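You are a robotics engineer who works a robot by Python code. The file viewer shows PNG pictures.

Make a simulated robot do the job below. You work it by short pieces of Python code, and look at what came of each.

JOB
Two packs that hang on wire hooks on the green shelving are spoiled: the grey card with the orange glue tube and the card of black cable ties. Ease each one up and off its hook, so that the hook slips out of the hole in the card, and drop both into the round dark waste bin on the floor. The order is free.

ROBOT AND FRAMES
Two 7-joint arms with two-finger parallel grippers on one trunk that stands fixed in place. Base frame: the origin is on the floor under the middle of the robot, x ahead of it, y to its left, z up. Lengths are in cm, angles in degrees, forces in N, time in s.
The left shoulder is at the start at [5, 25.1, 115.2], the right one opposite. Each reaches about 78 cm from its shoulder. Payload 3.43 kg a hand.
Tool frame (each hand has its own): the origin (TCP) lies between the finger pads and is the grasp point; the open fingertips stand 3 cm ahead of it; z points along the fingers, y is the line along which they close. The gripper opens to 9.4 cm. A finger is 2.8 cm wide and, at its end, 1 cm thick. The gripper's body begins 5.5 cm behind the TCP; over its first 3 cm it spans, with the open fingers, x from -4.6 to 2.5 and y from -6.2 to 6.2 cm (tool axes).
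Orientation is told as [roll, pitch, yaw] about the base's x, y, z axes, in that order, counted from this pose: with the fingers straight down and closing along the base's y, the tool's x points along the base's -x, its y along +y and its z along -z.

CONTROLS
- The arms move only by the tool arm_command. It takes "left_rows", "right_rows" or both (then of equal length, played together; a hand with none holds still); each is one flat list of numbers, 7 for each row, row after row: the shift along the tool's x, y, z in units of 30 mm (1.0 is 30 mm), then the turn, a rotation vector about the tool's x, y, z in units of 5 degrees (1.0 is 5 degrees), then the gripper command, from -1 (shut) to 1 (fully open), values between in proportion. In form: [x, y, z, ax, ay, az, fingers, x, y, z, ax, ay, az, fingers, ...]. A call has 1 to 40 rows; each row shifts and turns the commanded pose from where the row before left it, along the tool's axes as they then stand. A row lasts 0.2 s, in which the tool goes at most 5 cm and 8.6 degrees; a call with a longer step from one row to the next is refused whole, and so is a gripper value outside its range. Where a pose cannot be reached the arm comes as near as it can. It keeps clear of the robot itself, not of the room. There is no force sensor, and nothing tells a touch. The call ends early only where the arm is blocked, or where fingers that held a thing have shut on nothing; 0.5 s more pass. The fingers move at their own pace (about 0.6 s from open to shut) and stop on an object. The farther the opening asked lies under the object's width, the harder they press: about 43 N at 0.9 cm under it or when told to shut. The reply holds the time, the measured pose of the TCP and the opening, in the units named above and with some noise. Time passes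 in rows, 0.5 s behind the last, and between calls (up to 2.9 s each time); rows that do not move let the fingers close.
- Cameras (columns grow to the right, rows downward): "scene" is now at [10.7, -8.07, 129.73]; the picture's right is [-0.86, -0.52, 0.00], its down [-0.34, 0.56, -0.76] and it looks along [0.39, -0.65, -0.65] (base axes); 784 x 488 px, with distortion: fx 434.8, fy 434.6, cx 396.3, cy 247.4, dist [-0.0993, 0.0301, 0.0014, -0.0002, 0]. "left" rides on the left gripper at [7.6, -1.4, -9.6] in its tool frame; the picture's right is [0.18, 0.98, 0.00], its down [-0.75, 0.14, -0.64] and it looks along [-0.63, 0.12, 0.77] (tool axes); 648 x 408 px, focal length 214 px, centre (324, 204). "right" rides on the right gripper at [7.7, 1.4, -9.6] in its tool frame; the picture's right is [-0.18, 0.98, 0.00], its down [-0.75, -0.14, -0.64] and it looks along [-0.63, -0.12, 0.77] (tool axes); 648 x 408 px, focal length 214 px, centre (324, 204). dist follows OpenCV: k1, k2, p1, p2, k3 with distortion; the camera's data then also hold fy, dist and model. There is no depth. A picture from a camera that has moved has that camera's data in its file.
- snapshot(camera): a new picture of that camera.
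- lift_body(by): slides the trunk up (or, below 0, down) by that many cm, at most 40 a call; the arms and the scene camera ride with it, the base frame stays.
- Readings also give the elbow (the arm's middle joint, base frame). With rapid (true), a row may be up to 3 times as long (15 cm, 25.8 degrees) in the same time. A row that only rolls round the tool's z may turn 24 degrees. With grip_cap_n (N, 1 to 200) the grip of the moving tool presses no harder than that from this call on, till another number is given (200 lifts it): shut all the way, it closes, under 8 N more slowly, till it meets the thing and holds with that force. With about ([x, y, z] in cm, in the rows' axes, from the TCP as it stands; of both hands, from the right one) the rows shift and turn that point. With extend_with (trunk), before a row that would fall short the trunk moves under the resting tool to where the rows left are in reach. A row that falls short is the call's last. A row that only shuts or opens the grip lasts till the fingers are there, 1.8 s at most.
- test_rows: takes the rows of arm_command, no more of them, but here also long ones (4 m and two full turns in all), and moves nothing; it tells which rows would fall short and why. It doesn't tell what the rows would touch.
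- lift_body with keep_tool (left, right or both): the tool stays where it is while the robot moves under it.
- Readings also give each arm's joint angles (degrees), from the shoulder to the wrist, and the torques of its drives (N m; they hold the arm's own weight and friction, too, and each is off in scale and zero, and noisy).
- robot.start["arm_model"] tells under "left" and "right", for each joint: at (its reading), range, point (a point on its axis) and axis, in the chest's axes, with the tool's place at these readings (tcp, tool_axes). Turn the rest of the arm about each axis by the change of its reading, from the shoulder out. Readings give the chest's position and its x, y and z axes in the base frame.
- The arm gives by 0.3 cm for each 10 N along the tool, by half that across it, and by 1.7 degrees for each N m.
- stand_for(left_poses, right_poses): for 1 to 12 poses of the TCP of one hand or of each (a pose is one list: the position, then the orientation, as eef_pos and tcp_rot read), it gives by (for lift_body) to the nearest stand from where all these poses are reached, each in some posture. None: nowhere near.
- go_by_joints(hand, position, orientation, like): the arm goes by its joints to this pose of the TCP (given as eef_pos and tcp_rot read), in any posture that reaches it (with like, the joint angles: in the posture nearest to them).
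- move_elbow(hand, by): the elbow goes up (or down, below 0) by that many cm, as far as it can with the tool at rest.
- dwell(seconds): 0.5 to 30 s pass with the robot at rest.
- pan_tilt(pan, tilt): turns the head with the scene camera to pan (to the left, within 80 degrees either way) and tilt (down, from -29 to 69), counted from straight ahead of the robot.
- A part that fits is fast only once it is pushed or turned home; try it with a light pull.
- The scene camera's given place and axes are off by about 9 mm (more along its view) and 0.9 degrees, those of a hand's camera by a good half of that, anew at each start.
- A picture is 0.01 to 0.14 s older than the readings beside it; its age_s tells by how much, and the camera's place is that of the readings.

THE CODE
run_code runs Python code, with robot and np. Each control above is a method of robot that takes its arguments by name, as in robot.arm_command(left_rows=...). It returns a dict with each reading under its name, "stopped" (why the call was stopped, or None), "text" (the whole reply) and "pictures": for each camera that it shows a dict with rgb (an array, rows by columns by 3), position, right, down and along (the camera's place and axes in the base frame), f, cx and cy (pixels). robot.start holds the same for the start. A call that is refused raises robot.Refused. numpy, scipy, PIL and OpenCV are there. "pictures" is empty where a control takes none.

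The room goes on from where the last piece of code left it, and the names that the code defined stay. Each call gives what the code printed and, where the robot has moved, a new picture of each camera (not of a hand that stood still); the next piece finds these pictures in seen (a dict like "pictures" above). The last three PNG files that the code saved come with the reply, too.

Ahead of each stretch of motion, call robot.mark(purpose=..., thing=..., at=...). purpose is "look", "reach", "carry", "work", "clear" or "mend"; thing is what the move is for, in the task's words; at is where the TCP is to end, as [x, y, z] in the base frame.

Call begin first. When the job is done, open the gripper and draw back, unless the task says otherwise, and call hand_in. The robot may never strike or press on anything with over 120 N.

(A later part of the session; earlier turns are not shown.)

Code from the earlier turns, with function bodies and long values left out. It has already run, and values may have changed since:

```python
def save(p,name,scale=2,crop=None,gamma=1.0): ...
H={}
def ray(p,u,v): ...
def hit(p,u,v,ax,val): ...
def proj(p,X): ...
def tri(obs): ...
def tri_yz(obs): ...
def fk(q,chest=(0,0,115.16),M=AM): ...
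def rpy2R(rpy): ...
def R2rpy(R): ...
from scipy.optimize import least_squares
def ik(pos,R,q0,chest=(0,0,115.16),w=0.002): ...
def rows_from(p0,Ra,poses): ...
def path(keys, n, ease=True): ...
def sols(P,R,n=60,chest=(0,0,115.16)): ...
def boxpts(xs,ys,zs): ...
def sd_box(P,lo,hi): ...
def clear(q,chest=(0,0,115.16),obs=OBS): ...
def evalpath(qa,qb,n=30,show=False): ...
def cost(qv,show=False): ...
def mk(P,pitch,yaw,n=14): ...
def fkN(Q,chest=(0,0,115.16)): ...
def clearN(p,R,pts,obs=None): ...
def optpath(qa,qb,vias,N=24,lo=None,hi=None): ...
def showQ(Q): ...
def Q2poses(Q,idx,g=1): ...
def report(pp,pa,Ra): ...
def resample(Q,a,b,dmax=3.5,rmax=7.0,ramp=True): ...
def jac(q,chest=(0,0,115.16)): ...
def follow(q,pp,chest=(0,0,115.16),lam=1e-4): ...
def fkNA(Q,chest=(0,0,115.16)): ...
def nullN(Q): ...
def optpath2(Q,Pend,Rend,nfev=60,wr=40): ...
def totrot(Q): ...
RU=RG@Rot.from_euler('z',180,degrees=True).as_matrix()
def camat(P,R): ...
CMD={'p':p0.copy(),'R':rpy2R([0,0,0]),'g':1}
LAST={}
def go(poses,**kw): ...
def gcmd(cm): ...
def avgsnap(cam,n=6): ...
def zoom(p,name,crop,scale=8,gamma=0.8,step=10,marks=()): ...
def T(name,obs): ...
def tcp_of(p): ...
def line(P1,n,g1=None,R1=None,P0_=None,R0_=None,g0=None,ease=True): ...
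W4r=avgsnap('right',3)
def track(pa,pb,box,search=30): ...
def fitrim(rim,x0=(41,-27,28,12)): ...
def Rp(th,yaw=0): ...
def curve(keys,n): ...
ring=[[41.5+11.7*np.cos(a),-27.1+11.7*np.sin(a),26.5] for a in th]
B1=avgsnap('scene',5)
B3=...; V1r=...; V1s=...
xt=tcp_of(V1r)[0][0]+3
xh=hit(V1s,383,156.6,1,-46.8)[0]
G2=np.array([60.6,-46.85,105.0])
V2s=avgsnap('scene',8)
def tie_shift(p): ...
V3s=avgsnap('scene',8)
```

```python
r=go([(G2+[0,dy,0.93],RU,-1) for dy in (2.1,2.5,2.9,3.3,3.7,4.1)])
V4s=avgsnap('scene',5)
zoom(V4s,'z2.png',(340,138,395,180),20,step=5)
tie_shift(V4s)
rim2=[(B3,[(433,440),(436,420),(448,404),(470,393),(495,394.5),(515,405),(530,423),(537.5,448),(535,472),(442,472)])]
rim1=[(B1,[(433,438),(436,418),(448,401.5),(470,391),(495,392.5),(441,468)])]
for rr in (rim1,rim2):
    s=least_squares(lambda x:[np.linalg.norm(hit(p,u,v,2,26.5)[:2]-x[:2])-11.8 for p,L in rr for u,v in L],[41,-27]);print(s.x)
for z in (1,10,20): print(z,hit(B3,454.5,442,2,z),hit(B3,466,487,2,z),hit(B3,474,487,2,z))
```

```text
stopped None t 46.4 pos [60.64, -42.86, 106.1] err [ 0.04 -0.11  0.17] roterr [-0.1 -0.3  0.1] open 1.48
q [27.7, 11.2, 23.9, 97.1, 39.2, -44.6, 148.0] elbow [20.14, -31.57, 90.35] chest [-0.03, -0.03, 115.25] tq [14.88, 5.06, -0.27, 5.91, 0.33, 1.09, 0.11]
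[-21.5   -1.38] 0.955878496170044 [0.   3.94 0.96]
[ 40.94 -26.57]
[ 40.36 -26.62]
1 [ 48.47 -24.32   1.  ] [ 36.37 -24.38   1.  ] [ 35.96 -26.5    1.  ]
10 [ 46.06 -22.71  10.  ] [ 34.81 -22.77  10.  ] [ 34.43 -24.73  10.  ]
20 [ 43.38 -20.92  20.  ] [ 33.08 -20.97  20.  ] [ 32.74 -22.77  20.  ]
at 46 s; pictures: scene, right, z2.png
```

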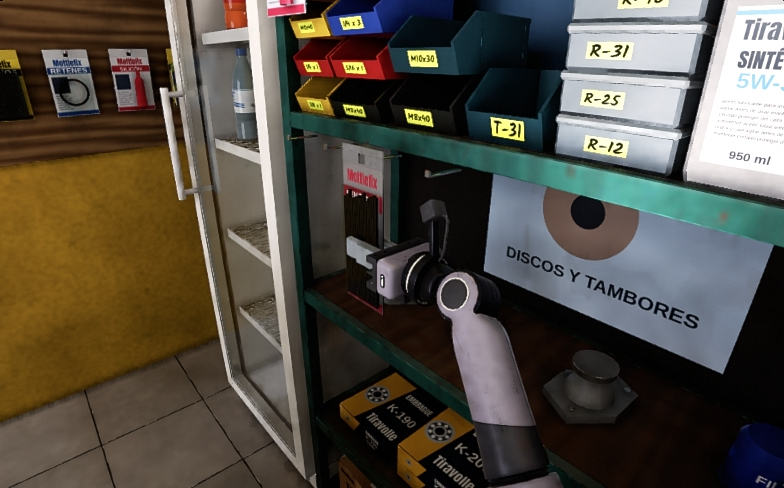

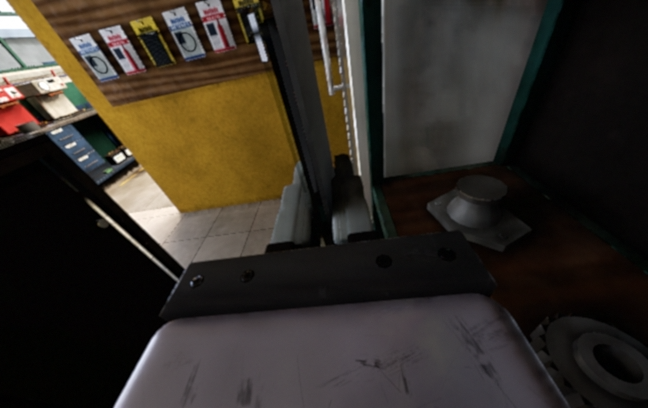

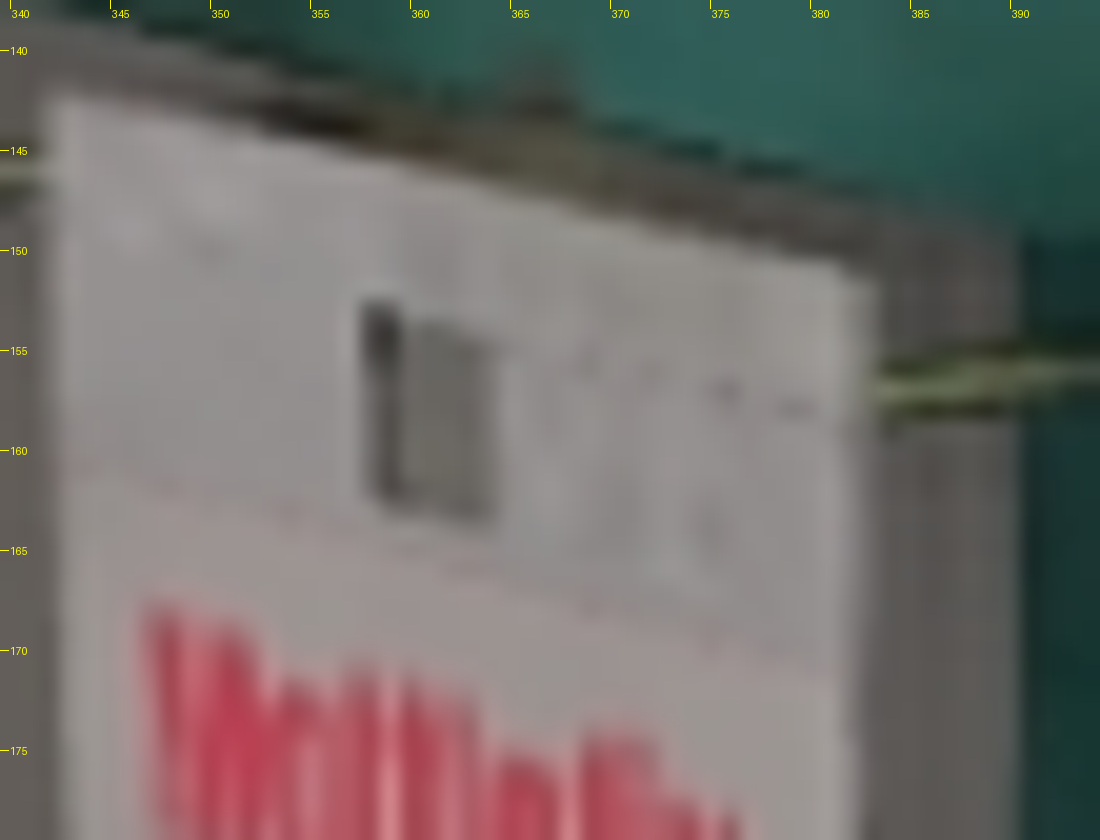

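```python
D2=np.array([40.0,-29.5,59.])
robot.mark(purpose='carry',thing='card of black cable ties to the waste bin',at=list(D2))
robot.pan_tilt(pan=-6,tilt=52)
B4=avgsnap('scene',8)
u,v=proj(B4,[41,-27,26]).astype(int)
zoom(B4,'z.png',(u-70,v-65,u+70,min(488,v+65)),8,gamma=0.45,step=20,marks=ring+[[41,-30,1],[41,-30,13],[41,-30,26]])
qn=LAST['r']['right_joint angles']
for ya,yb,xb in [(-37,-29.5,50),(-36,-28.5,48),(-38,-32,50)]:
    C=curve([(0,CMD['p'],0,-1),(0.12,[59,ya,103.5],0,-1),(0.48,[xb,yb,87],3,-1),(1,D2,6,-1)],23)
    F=follow(qn,C);c=[clear(f[:7]) for f in F[2:]]
    print(ya,yb,xb,'j2',F[:,1].min().round(),F[:,1].max().round(),'end',F[-1].round(0),'maxstep',np.abs(np.diff(F[:,:7],axis=0)).max().round(),{k:round(float(min(x[k] for x in c)),1) for k in ('lower','sil')},robot.test_rows(right_rows=rows_from(CMD['p'],CMD['R'],C))['text'])
```

```text
-37 -29.5 50 j2 -6.0 20.0 end [  1.  15. -32.  38.  39.  52. 172.   0.] maxstep 8.0 {'lower': 10.0, 'sil': 6.5} every row is in reach
-36 -28.5 48 j2 -7.0 19.0 end [  1.  14. -31.  38.  38.  52. 172.   0.] maxstep 8.0 {'lower': 10.6, 'sil': 7.0} every row is in reach
-38 -32 50 j2 -2.0 22.0 end [  1.  15. -35.  38.  43.  52. 171.   0.] maxstep 9.0 {'lower': 9.0, 'sil': 5.5} every row is in reach
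at 48 s; pictures: scene, z.png
```

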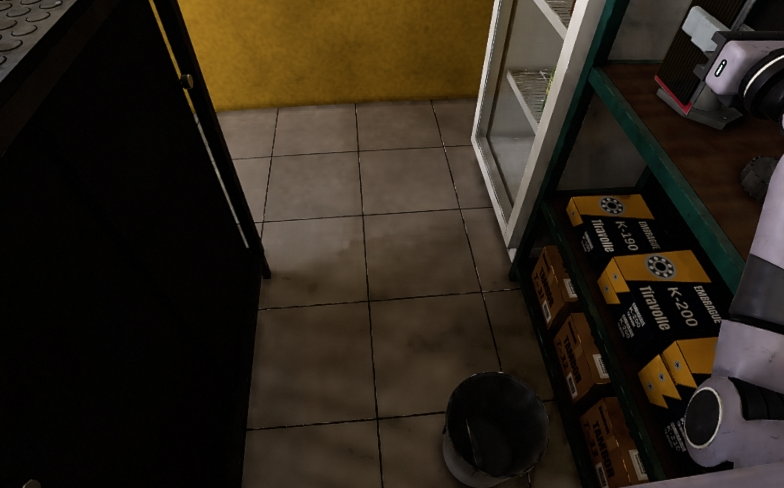

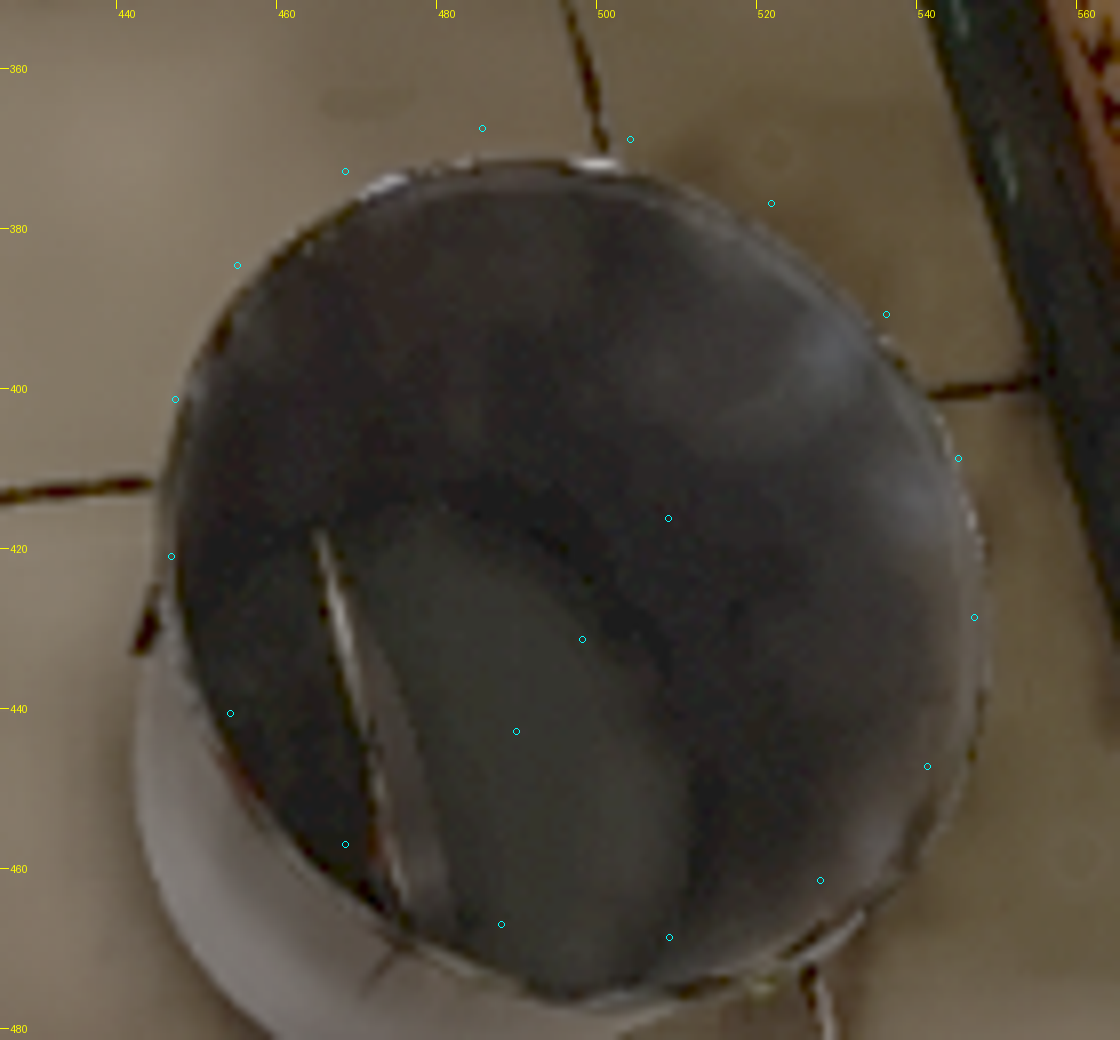

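```python
D2=np.array([39.8,-28.5,59.3])
robot.mark(purpose='carry',thing='card of black cable ties to the waste bin',at=list(D2))
C=curve([(0,CMD['p'],0,-1),(0.12,[59,-37.5,103.5],0,-1),(0.48,[50,-31,87],3,-1),(1,D2,6,-1)],23)
F=follow(qn,C);print(F[-1].round(0))
t=robot.test_rows(right_rows=rows_from(CMD['p'],CMD['R'],C))['text'];print(t)
if t.startswith('every'): r=go(C)
B5=avgsnap('scene',5)
Rc=CMD['R']@RU.T
corn=[CMD['p']+Rc@(np.array(c)-G2) for c in [(57.3,-46.9,95.6),(66.2,-46.9,95.6),(66.2,-46.9,120.3),(57.3,-46.9,120.3)]]
print(np.array(corn))
zoom(B5,'z.png',(400,260,640,488),4,gamma=0.5,step=20,marks=ring+corn)
```

```text
[ -0.  15. -33.  41.  41.  51. 169.   0.]
every row is in reach
stopped None t 52.7 pos [39.9, -28.57, 59.43] err [ 0.1  -0.07  0.13] roterr [ 0.1 -0.   0.3] open 1.48
q [-0.3, 14.5, -31.7, 40.6, 40.2, 50.8, 169.7] elbow [6.39, -31.73, 86.03] chest [-0.04, -0.02, 115.26] tq [5.98, 2.89, 0.93, 4.02, -0.07, 1.34, 0.05]
[[ 35.54 -28.55  50.3 ]
 [ 44.39 -28.55  49.37]
 [ 46.97 -28.55  73.93]
 [ 38.12 -28.55  74.86]]
at 53 s; pictures: scene, right, z.png
```

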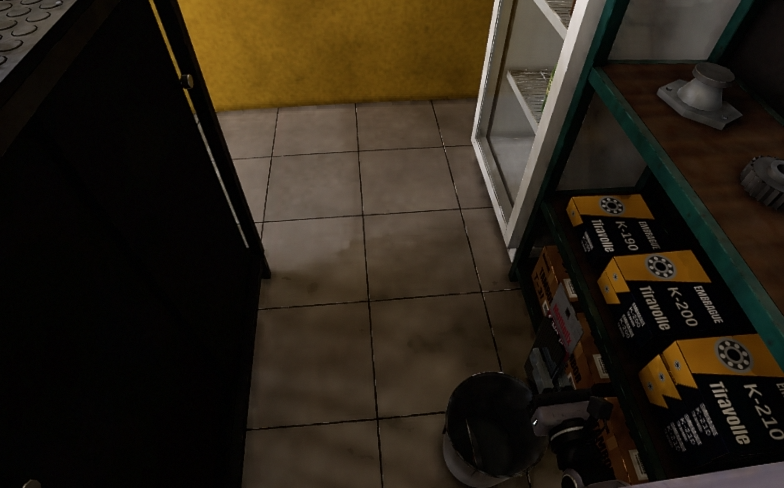

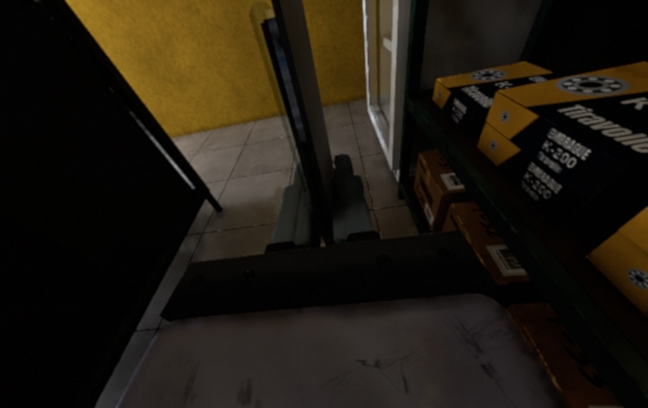

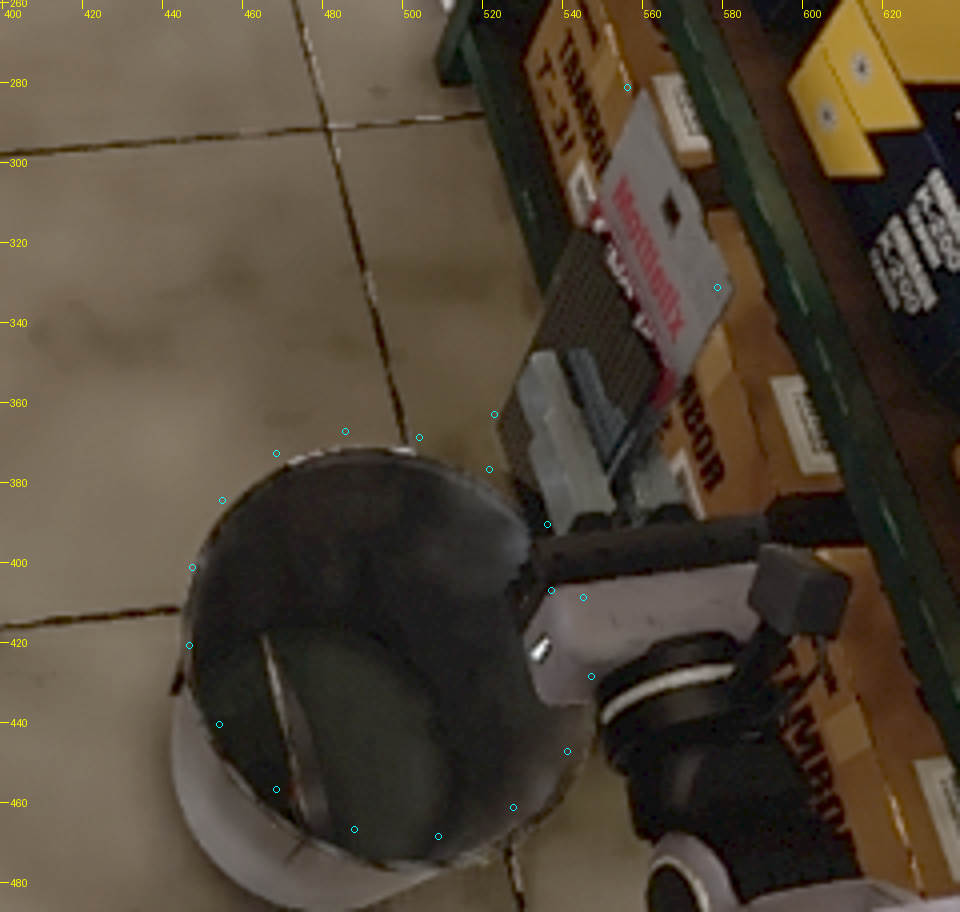

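```python
robot.mark(purpose='clear',thing='card of black cable ties: drop it into the waste bin',at=list(D2))
r=go([(CMD['p'],CMD['R'],1)]*2)
B6=avgsnap('scene',8)
zoom(B6,'z.png',(425,350,575,488),7,gamma=0.45,step=20,marks=ring)
```

```text
stopped None t 54.1 pos [39.89, -28.59, 59.41] err [ 0.09 -0.09  0.11] roterr [ 0.1 -0.   0.3] open 9.4
q [-0.3, 14.5, -31.7, 40.6, 40.3, 50.8, 169.7] elbow [6.39, -31.73, 86.03] chest [-0.04, -0.02, 115.26] tq [5.88, 2.7, 0.44, 4.05, -0.14, 1.27, 0.05]
at 54 s; pictures: scene, right, z.png
```

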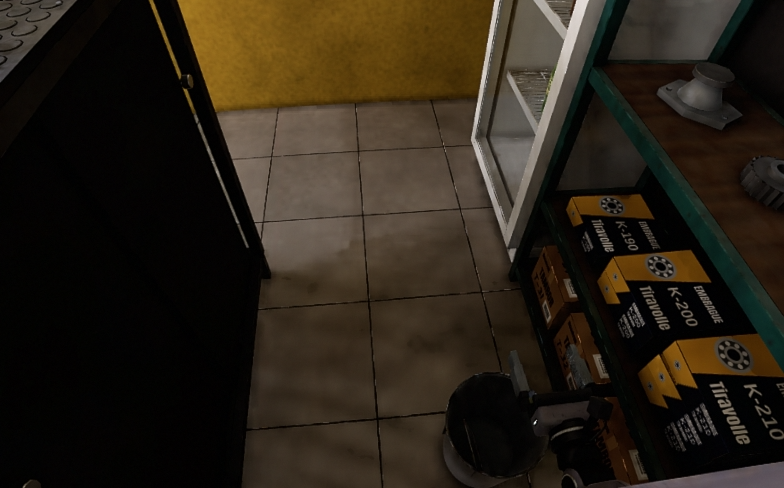

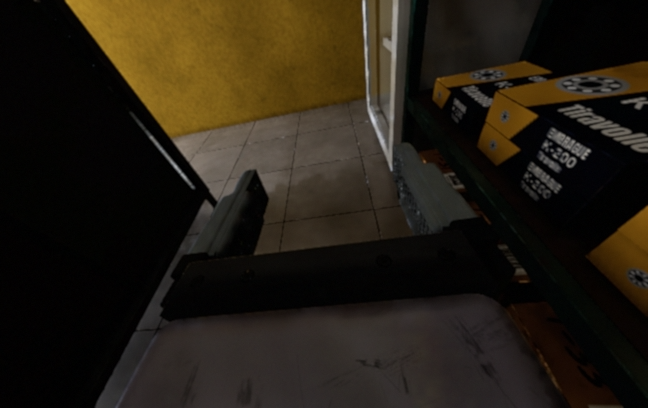

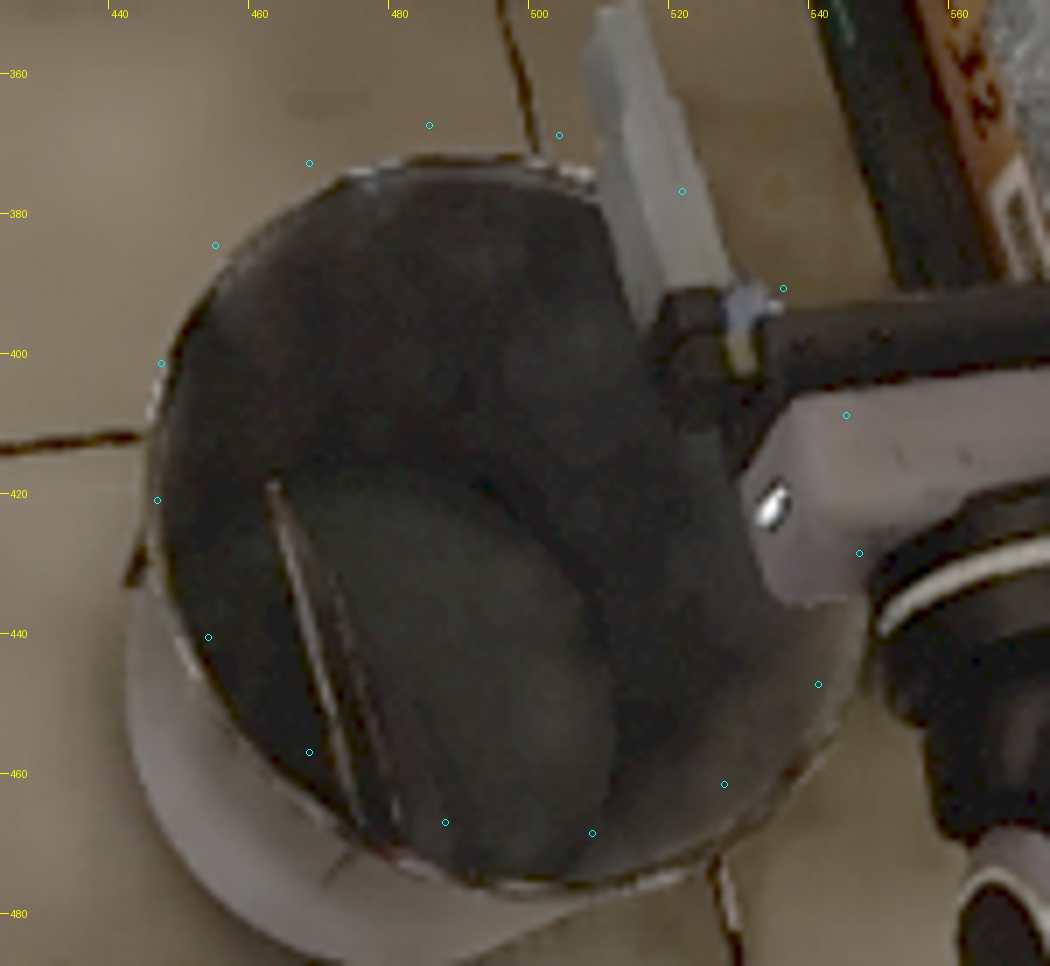

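```python
E=np.array([35,-32,72.])
C=line(E,9,R1=Rp(48))
F=follow(LAST['r']['right_joint angles'],C);c=[clear(f[:7]) for f in F];print(F[[2,5,8]].round(0),{k:round(float(min(x[k] for x in c)),1) for k in ('lower','sil')})
t=robot.test_rows(right_rows=rows_from(CMD['p'],CMD['R'],C))['text'];print(t)
if t.startswith('every') and min(min(x.values()) for x in c)>4.5:
    robot.mark(purpose='clear',thing='waste bin with both packs',at=list(E))
    r=go(C)
    B7=avgsnap('right',10);B8=avgsnap('scene',8)
    u,v=proj(B7,[41,-26.5,26]).astype(int)
    zoom(B7,'z.png',(u-65,max(0,v-60),u+65,v+60),8,gamma=0.45,step=20)
    zoom(B8,'z2.png',(425,350,575,488),7,gamma=0.45,step=20)
```

```text
[[-15.  19. -19.  72.  50.  24. 152.   0.]
 [-23.  -9.  19. 105.  32. -33. 139.   0.]
 [-21. -12.  23. 116.  18. -55. 148.   0.]] {'lower': 10.5, 'sil': 6.8}
every row is in reach
stopped None t 57.8 pos [35.12, -32.16, 72.21] err [ 0.12 -0.16  0.21] roterr [-0.1 -0.1  0.2] open 9.4
q [43.4, 67.6, -104.8, 115.8, 163.8, 49.9, 106.1] elbow [13.68, -51.87, 105.41] chest [-0.06, -0.03, 115.3] tq [8.39, 5.74, 2.53, 3.35, -0.43, 0.27, 0.11]
at 58 s; pictures: scene, right, z.png, z2.png
```

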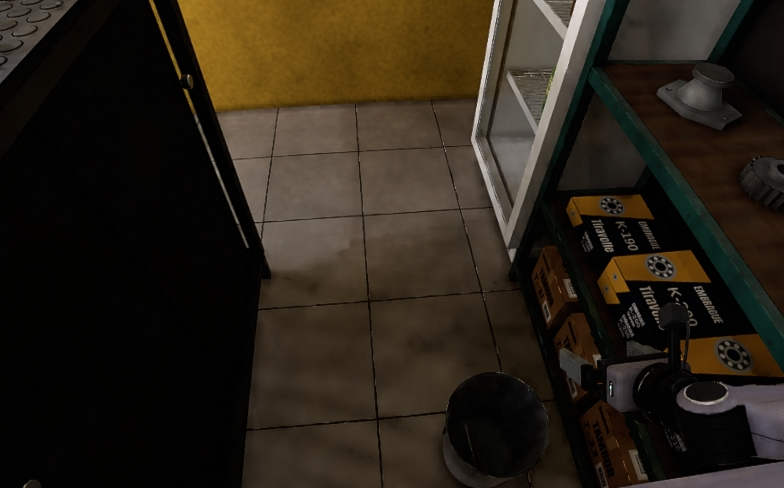

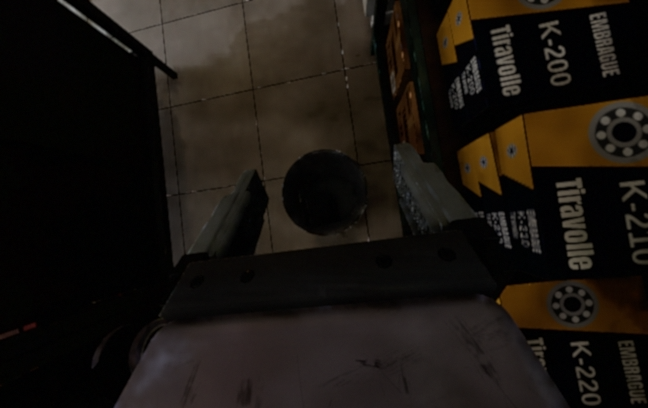

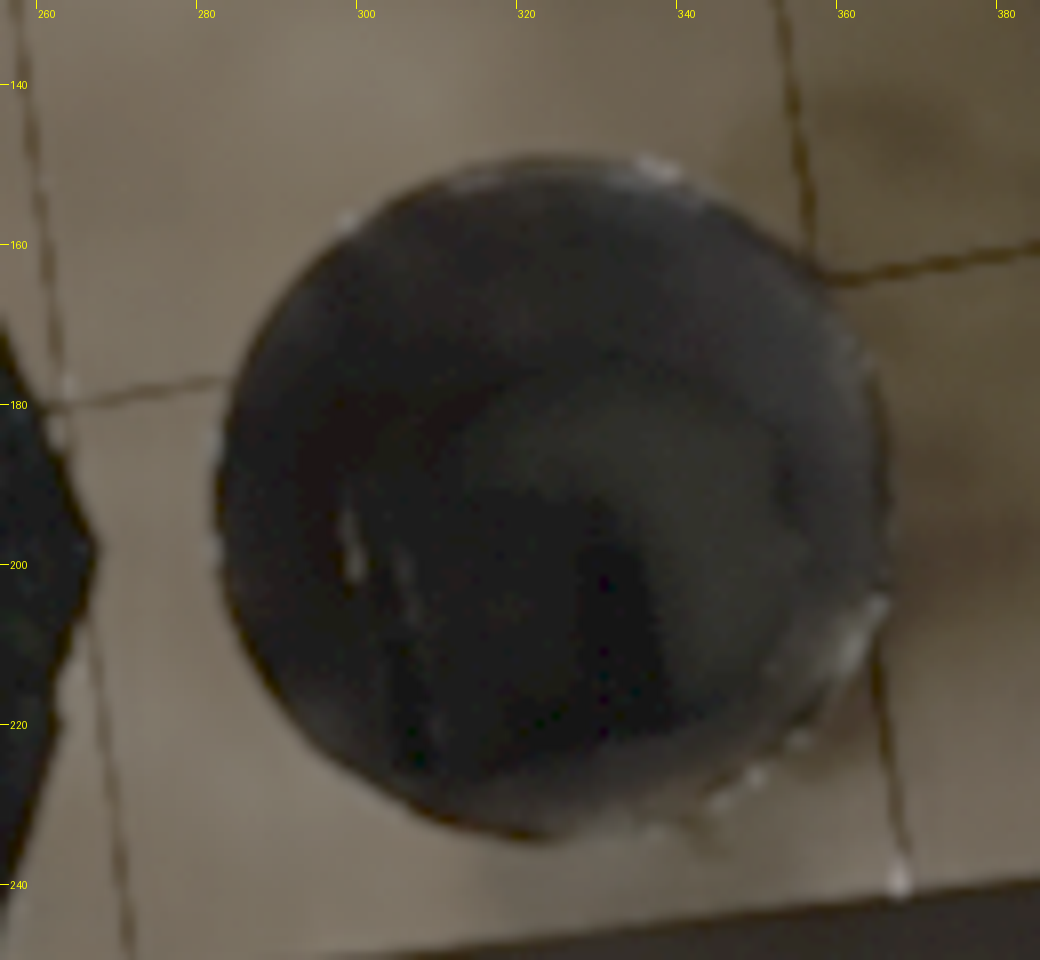

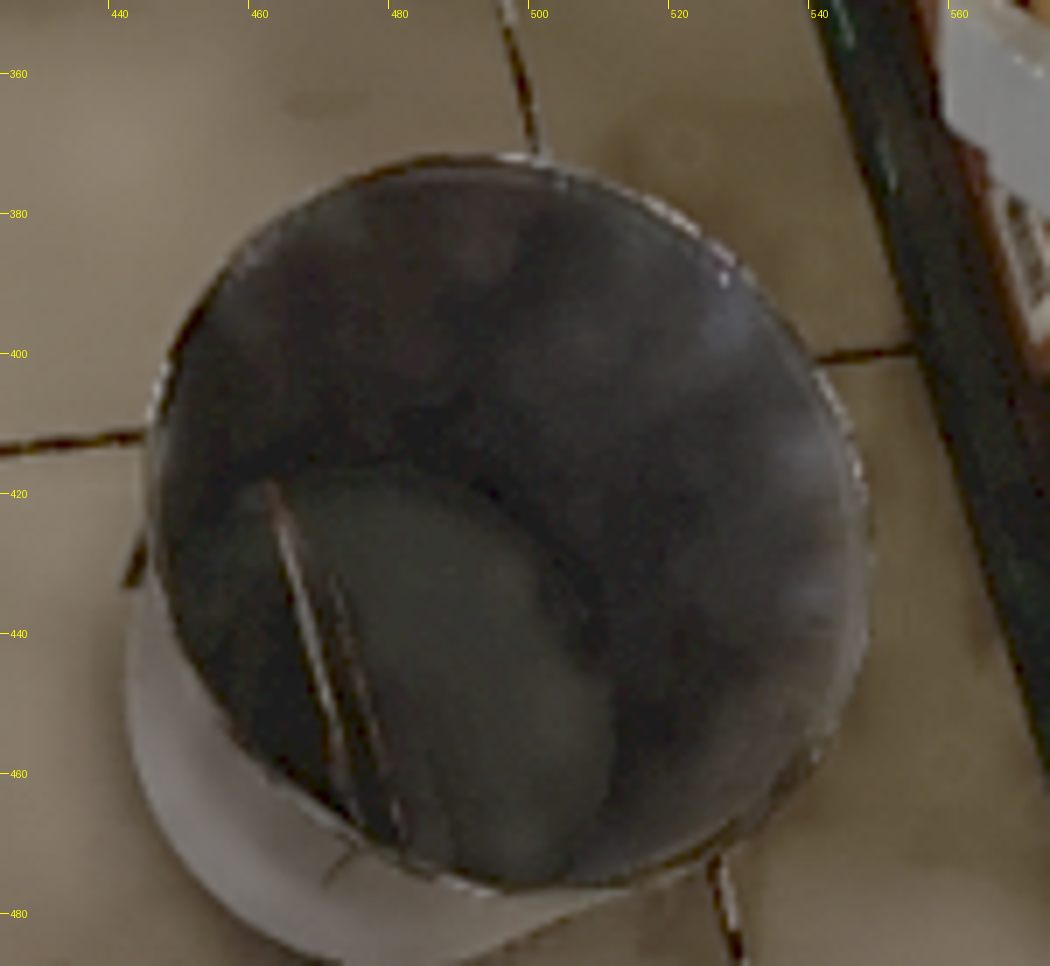

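```python
robot.mark(purpose='look',thing='the other packs on the green shelving',at=list(E))
r2=robot.pan_tilt(pan=-80,tilt=20)
A2=avgsnap('scene',5)
zoom(A2,'z.png',(440,200,784,488),3,step=20)
zoom(H['a'],'z2.png',(440,200,784,488),3,step=20)
print(track(H['a'],A2,(515,280,625,335)),track(H['a'],A2,(430,50,520,125)))
print(r2['right_elbow'],r2['right_joint torques'])
```

```text
(array([1.38, 0.12]), 0.9865755438804626) (array([ 1.62, -0.12]), 0.9869327545166016)
[13.68, -51.87, 105.41] [8.27, 6.76, 2.57, 3.64, -0.5, 0.18, 0.08]
at 60 s; pictures: scene, z.png, z2.png
```

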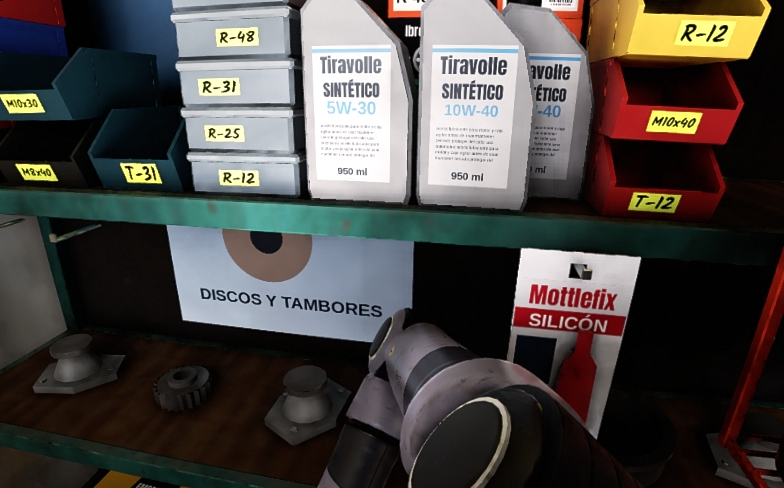

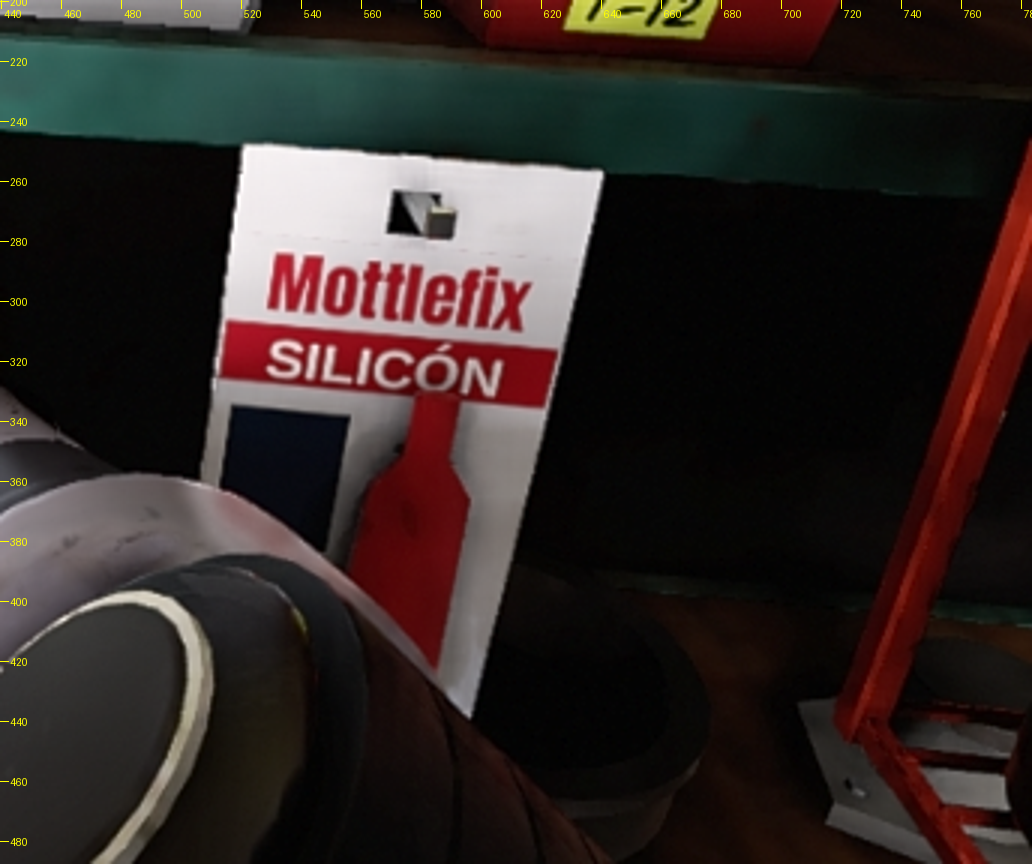

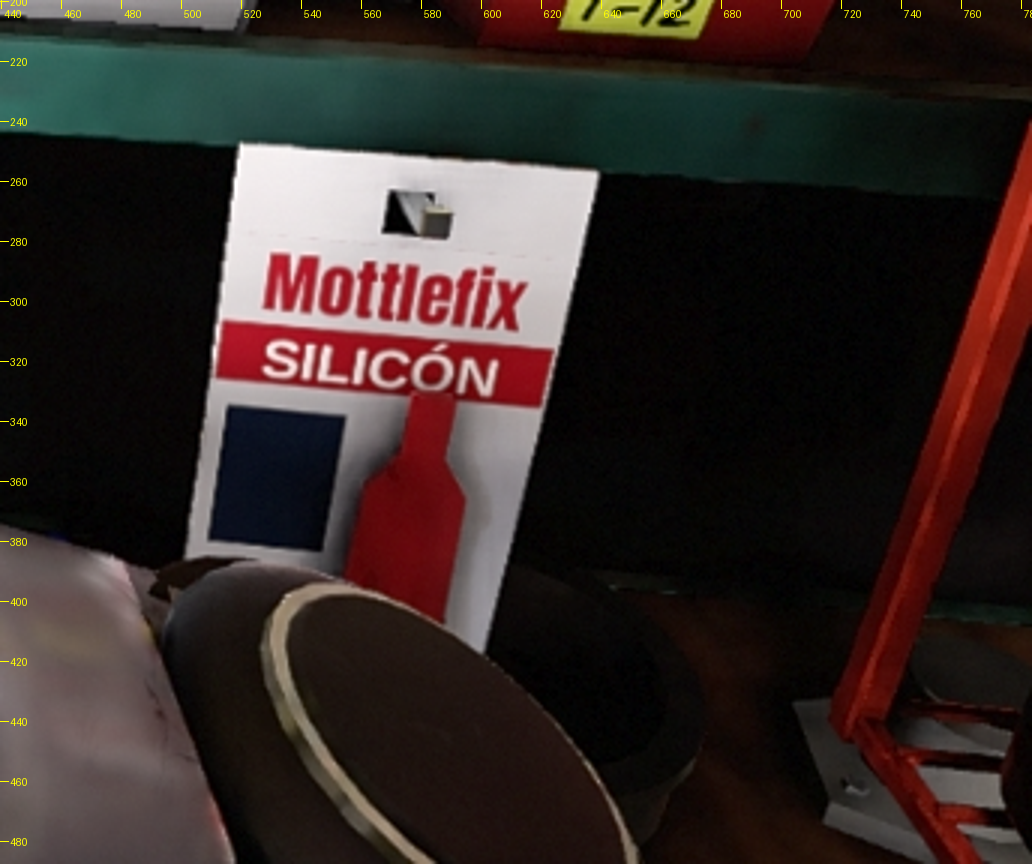

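```python
print({k:round(float(v),1) for k,v in clear(r2['right_joint angles']).items()})
print('hub',hit(V1s,596,366,2,89),hit(A2,305,379,2,89))
print('gear',hit(B1,740,180,2,86),hit(A2,184,375,2,86))
print('filter top',[hit(V1s,765,440,2,z).round(1) for z in (90,94)],proj(A2,hit(V1s,765,440,2,92)))
rr=[(B7,[(324,149.5),(346,156),(361,172),(366.5,192),(360,215),(343,230),(322,234),(299,225),(284,205),(284,180),(299,157)]),
    (B8,[(490,372),(515,378),(535,393),(547,420),(545,450),(530,468),(500,476),(470,466),(450,440),(446,415),(453,393),(470,377)])]
print('bin now',fitrim(rr))
```

```text
{'upper': 7.2, 'lower': 9.5, 'cards': 23.2, 'hook1': 33.3, 'hook2': 41.0, 'sil': 2.0, 'silhook': 7.2, 'sil2': 67.7}
hub [ 31.96 -65.14  89.  ] [ 32.72 -65.67  89.  ]
gear [ 55.17 -64.65  86.  ] [ 56.27 -66.05  86.  ]
filter top [array([  9.8, -65.7,  90. ]), array([ 10.2, -60.2,  94. ])] [443.23 390.72]
bin now (array([ 40.49, -27.01,  25.52,  11.85]), np.float64(0.32462622699594235))
at 60 s; pictures: none, as the robot has not moved
```

Request:
hand_in()

```text
Handed in.
```

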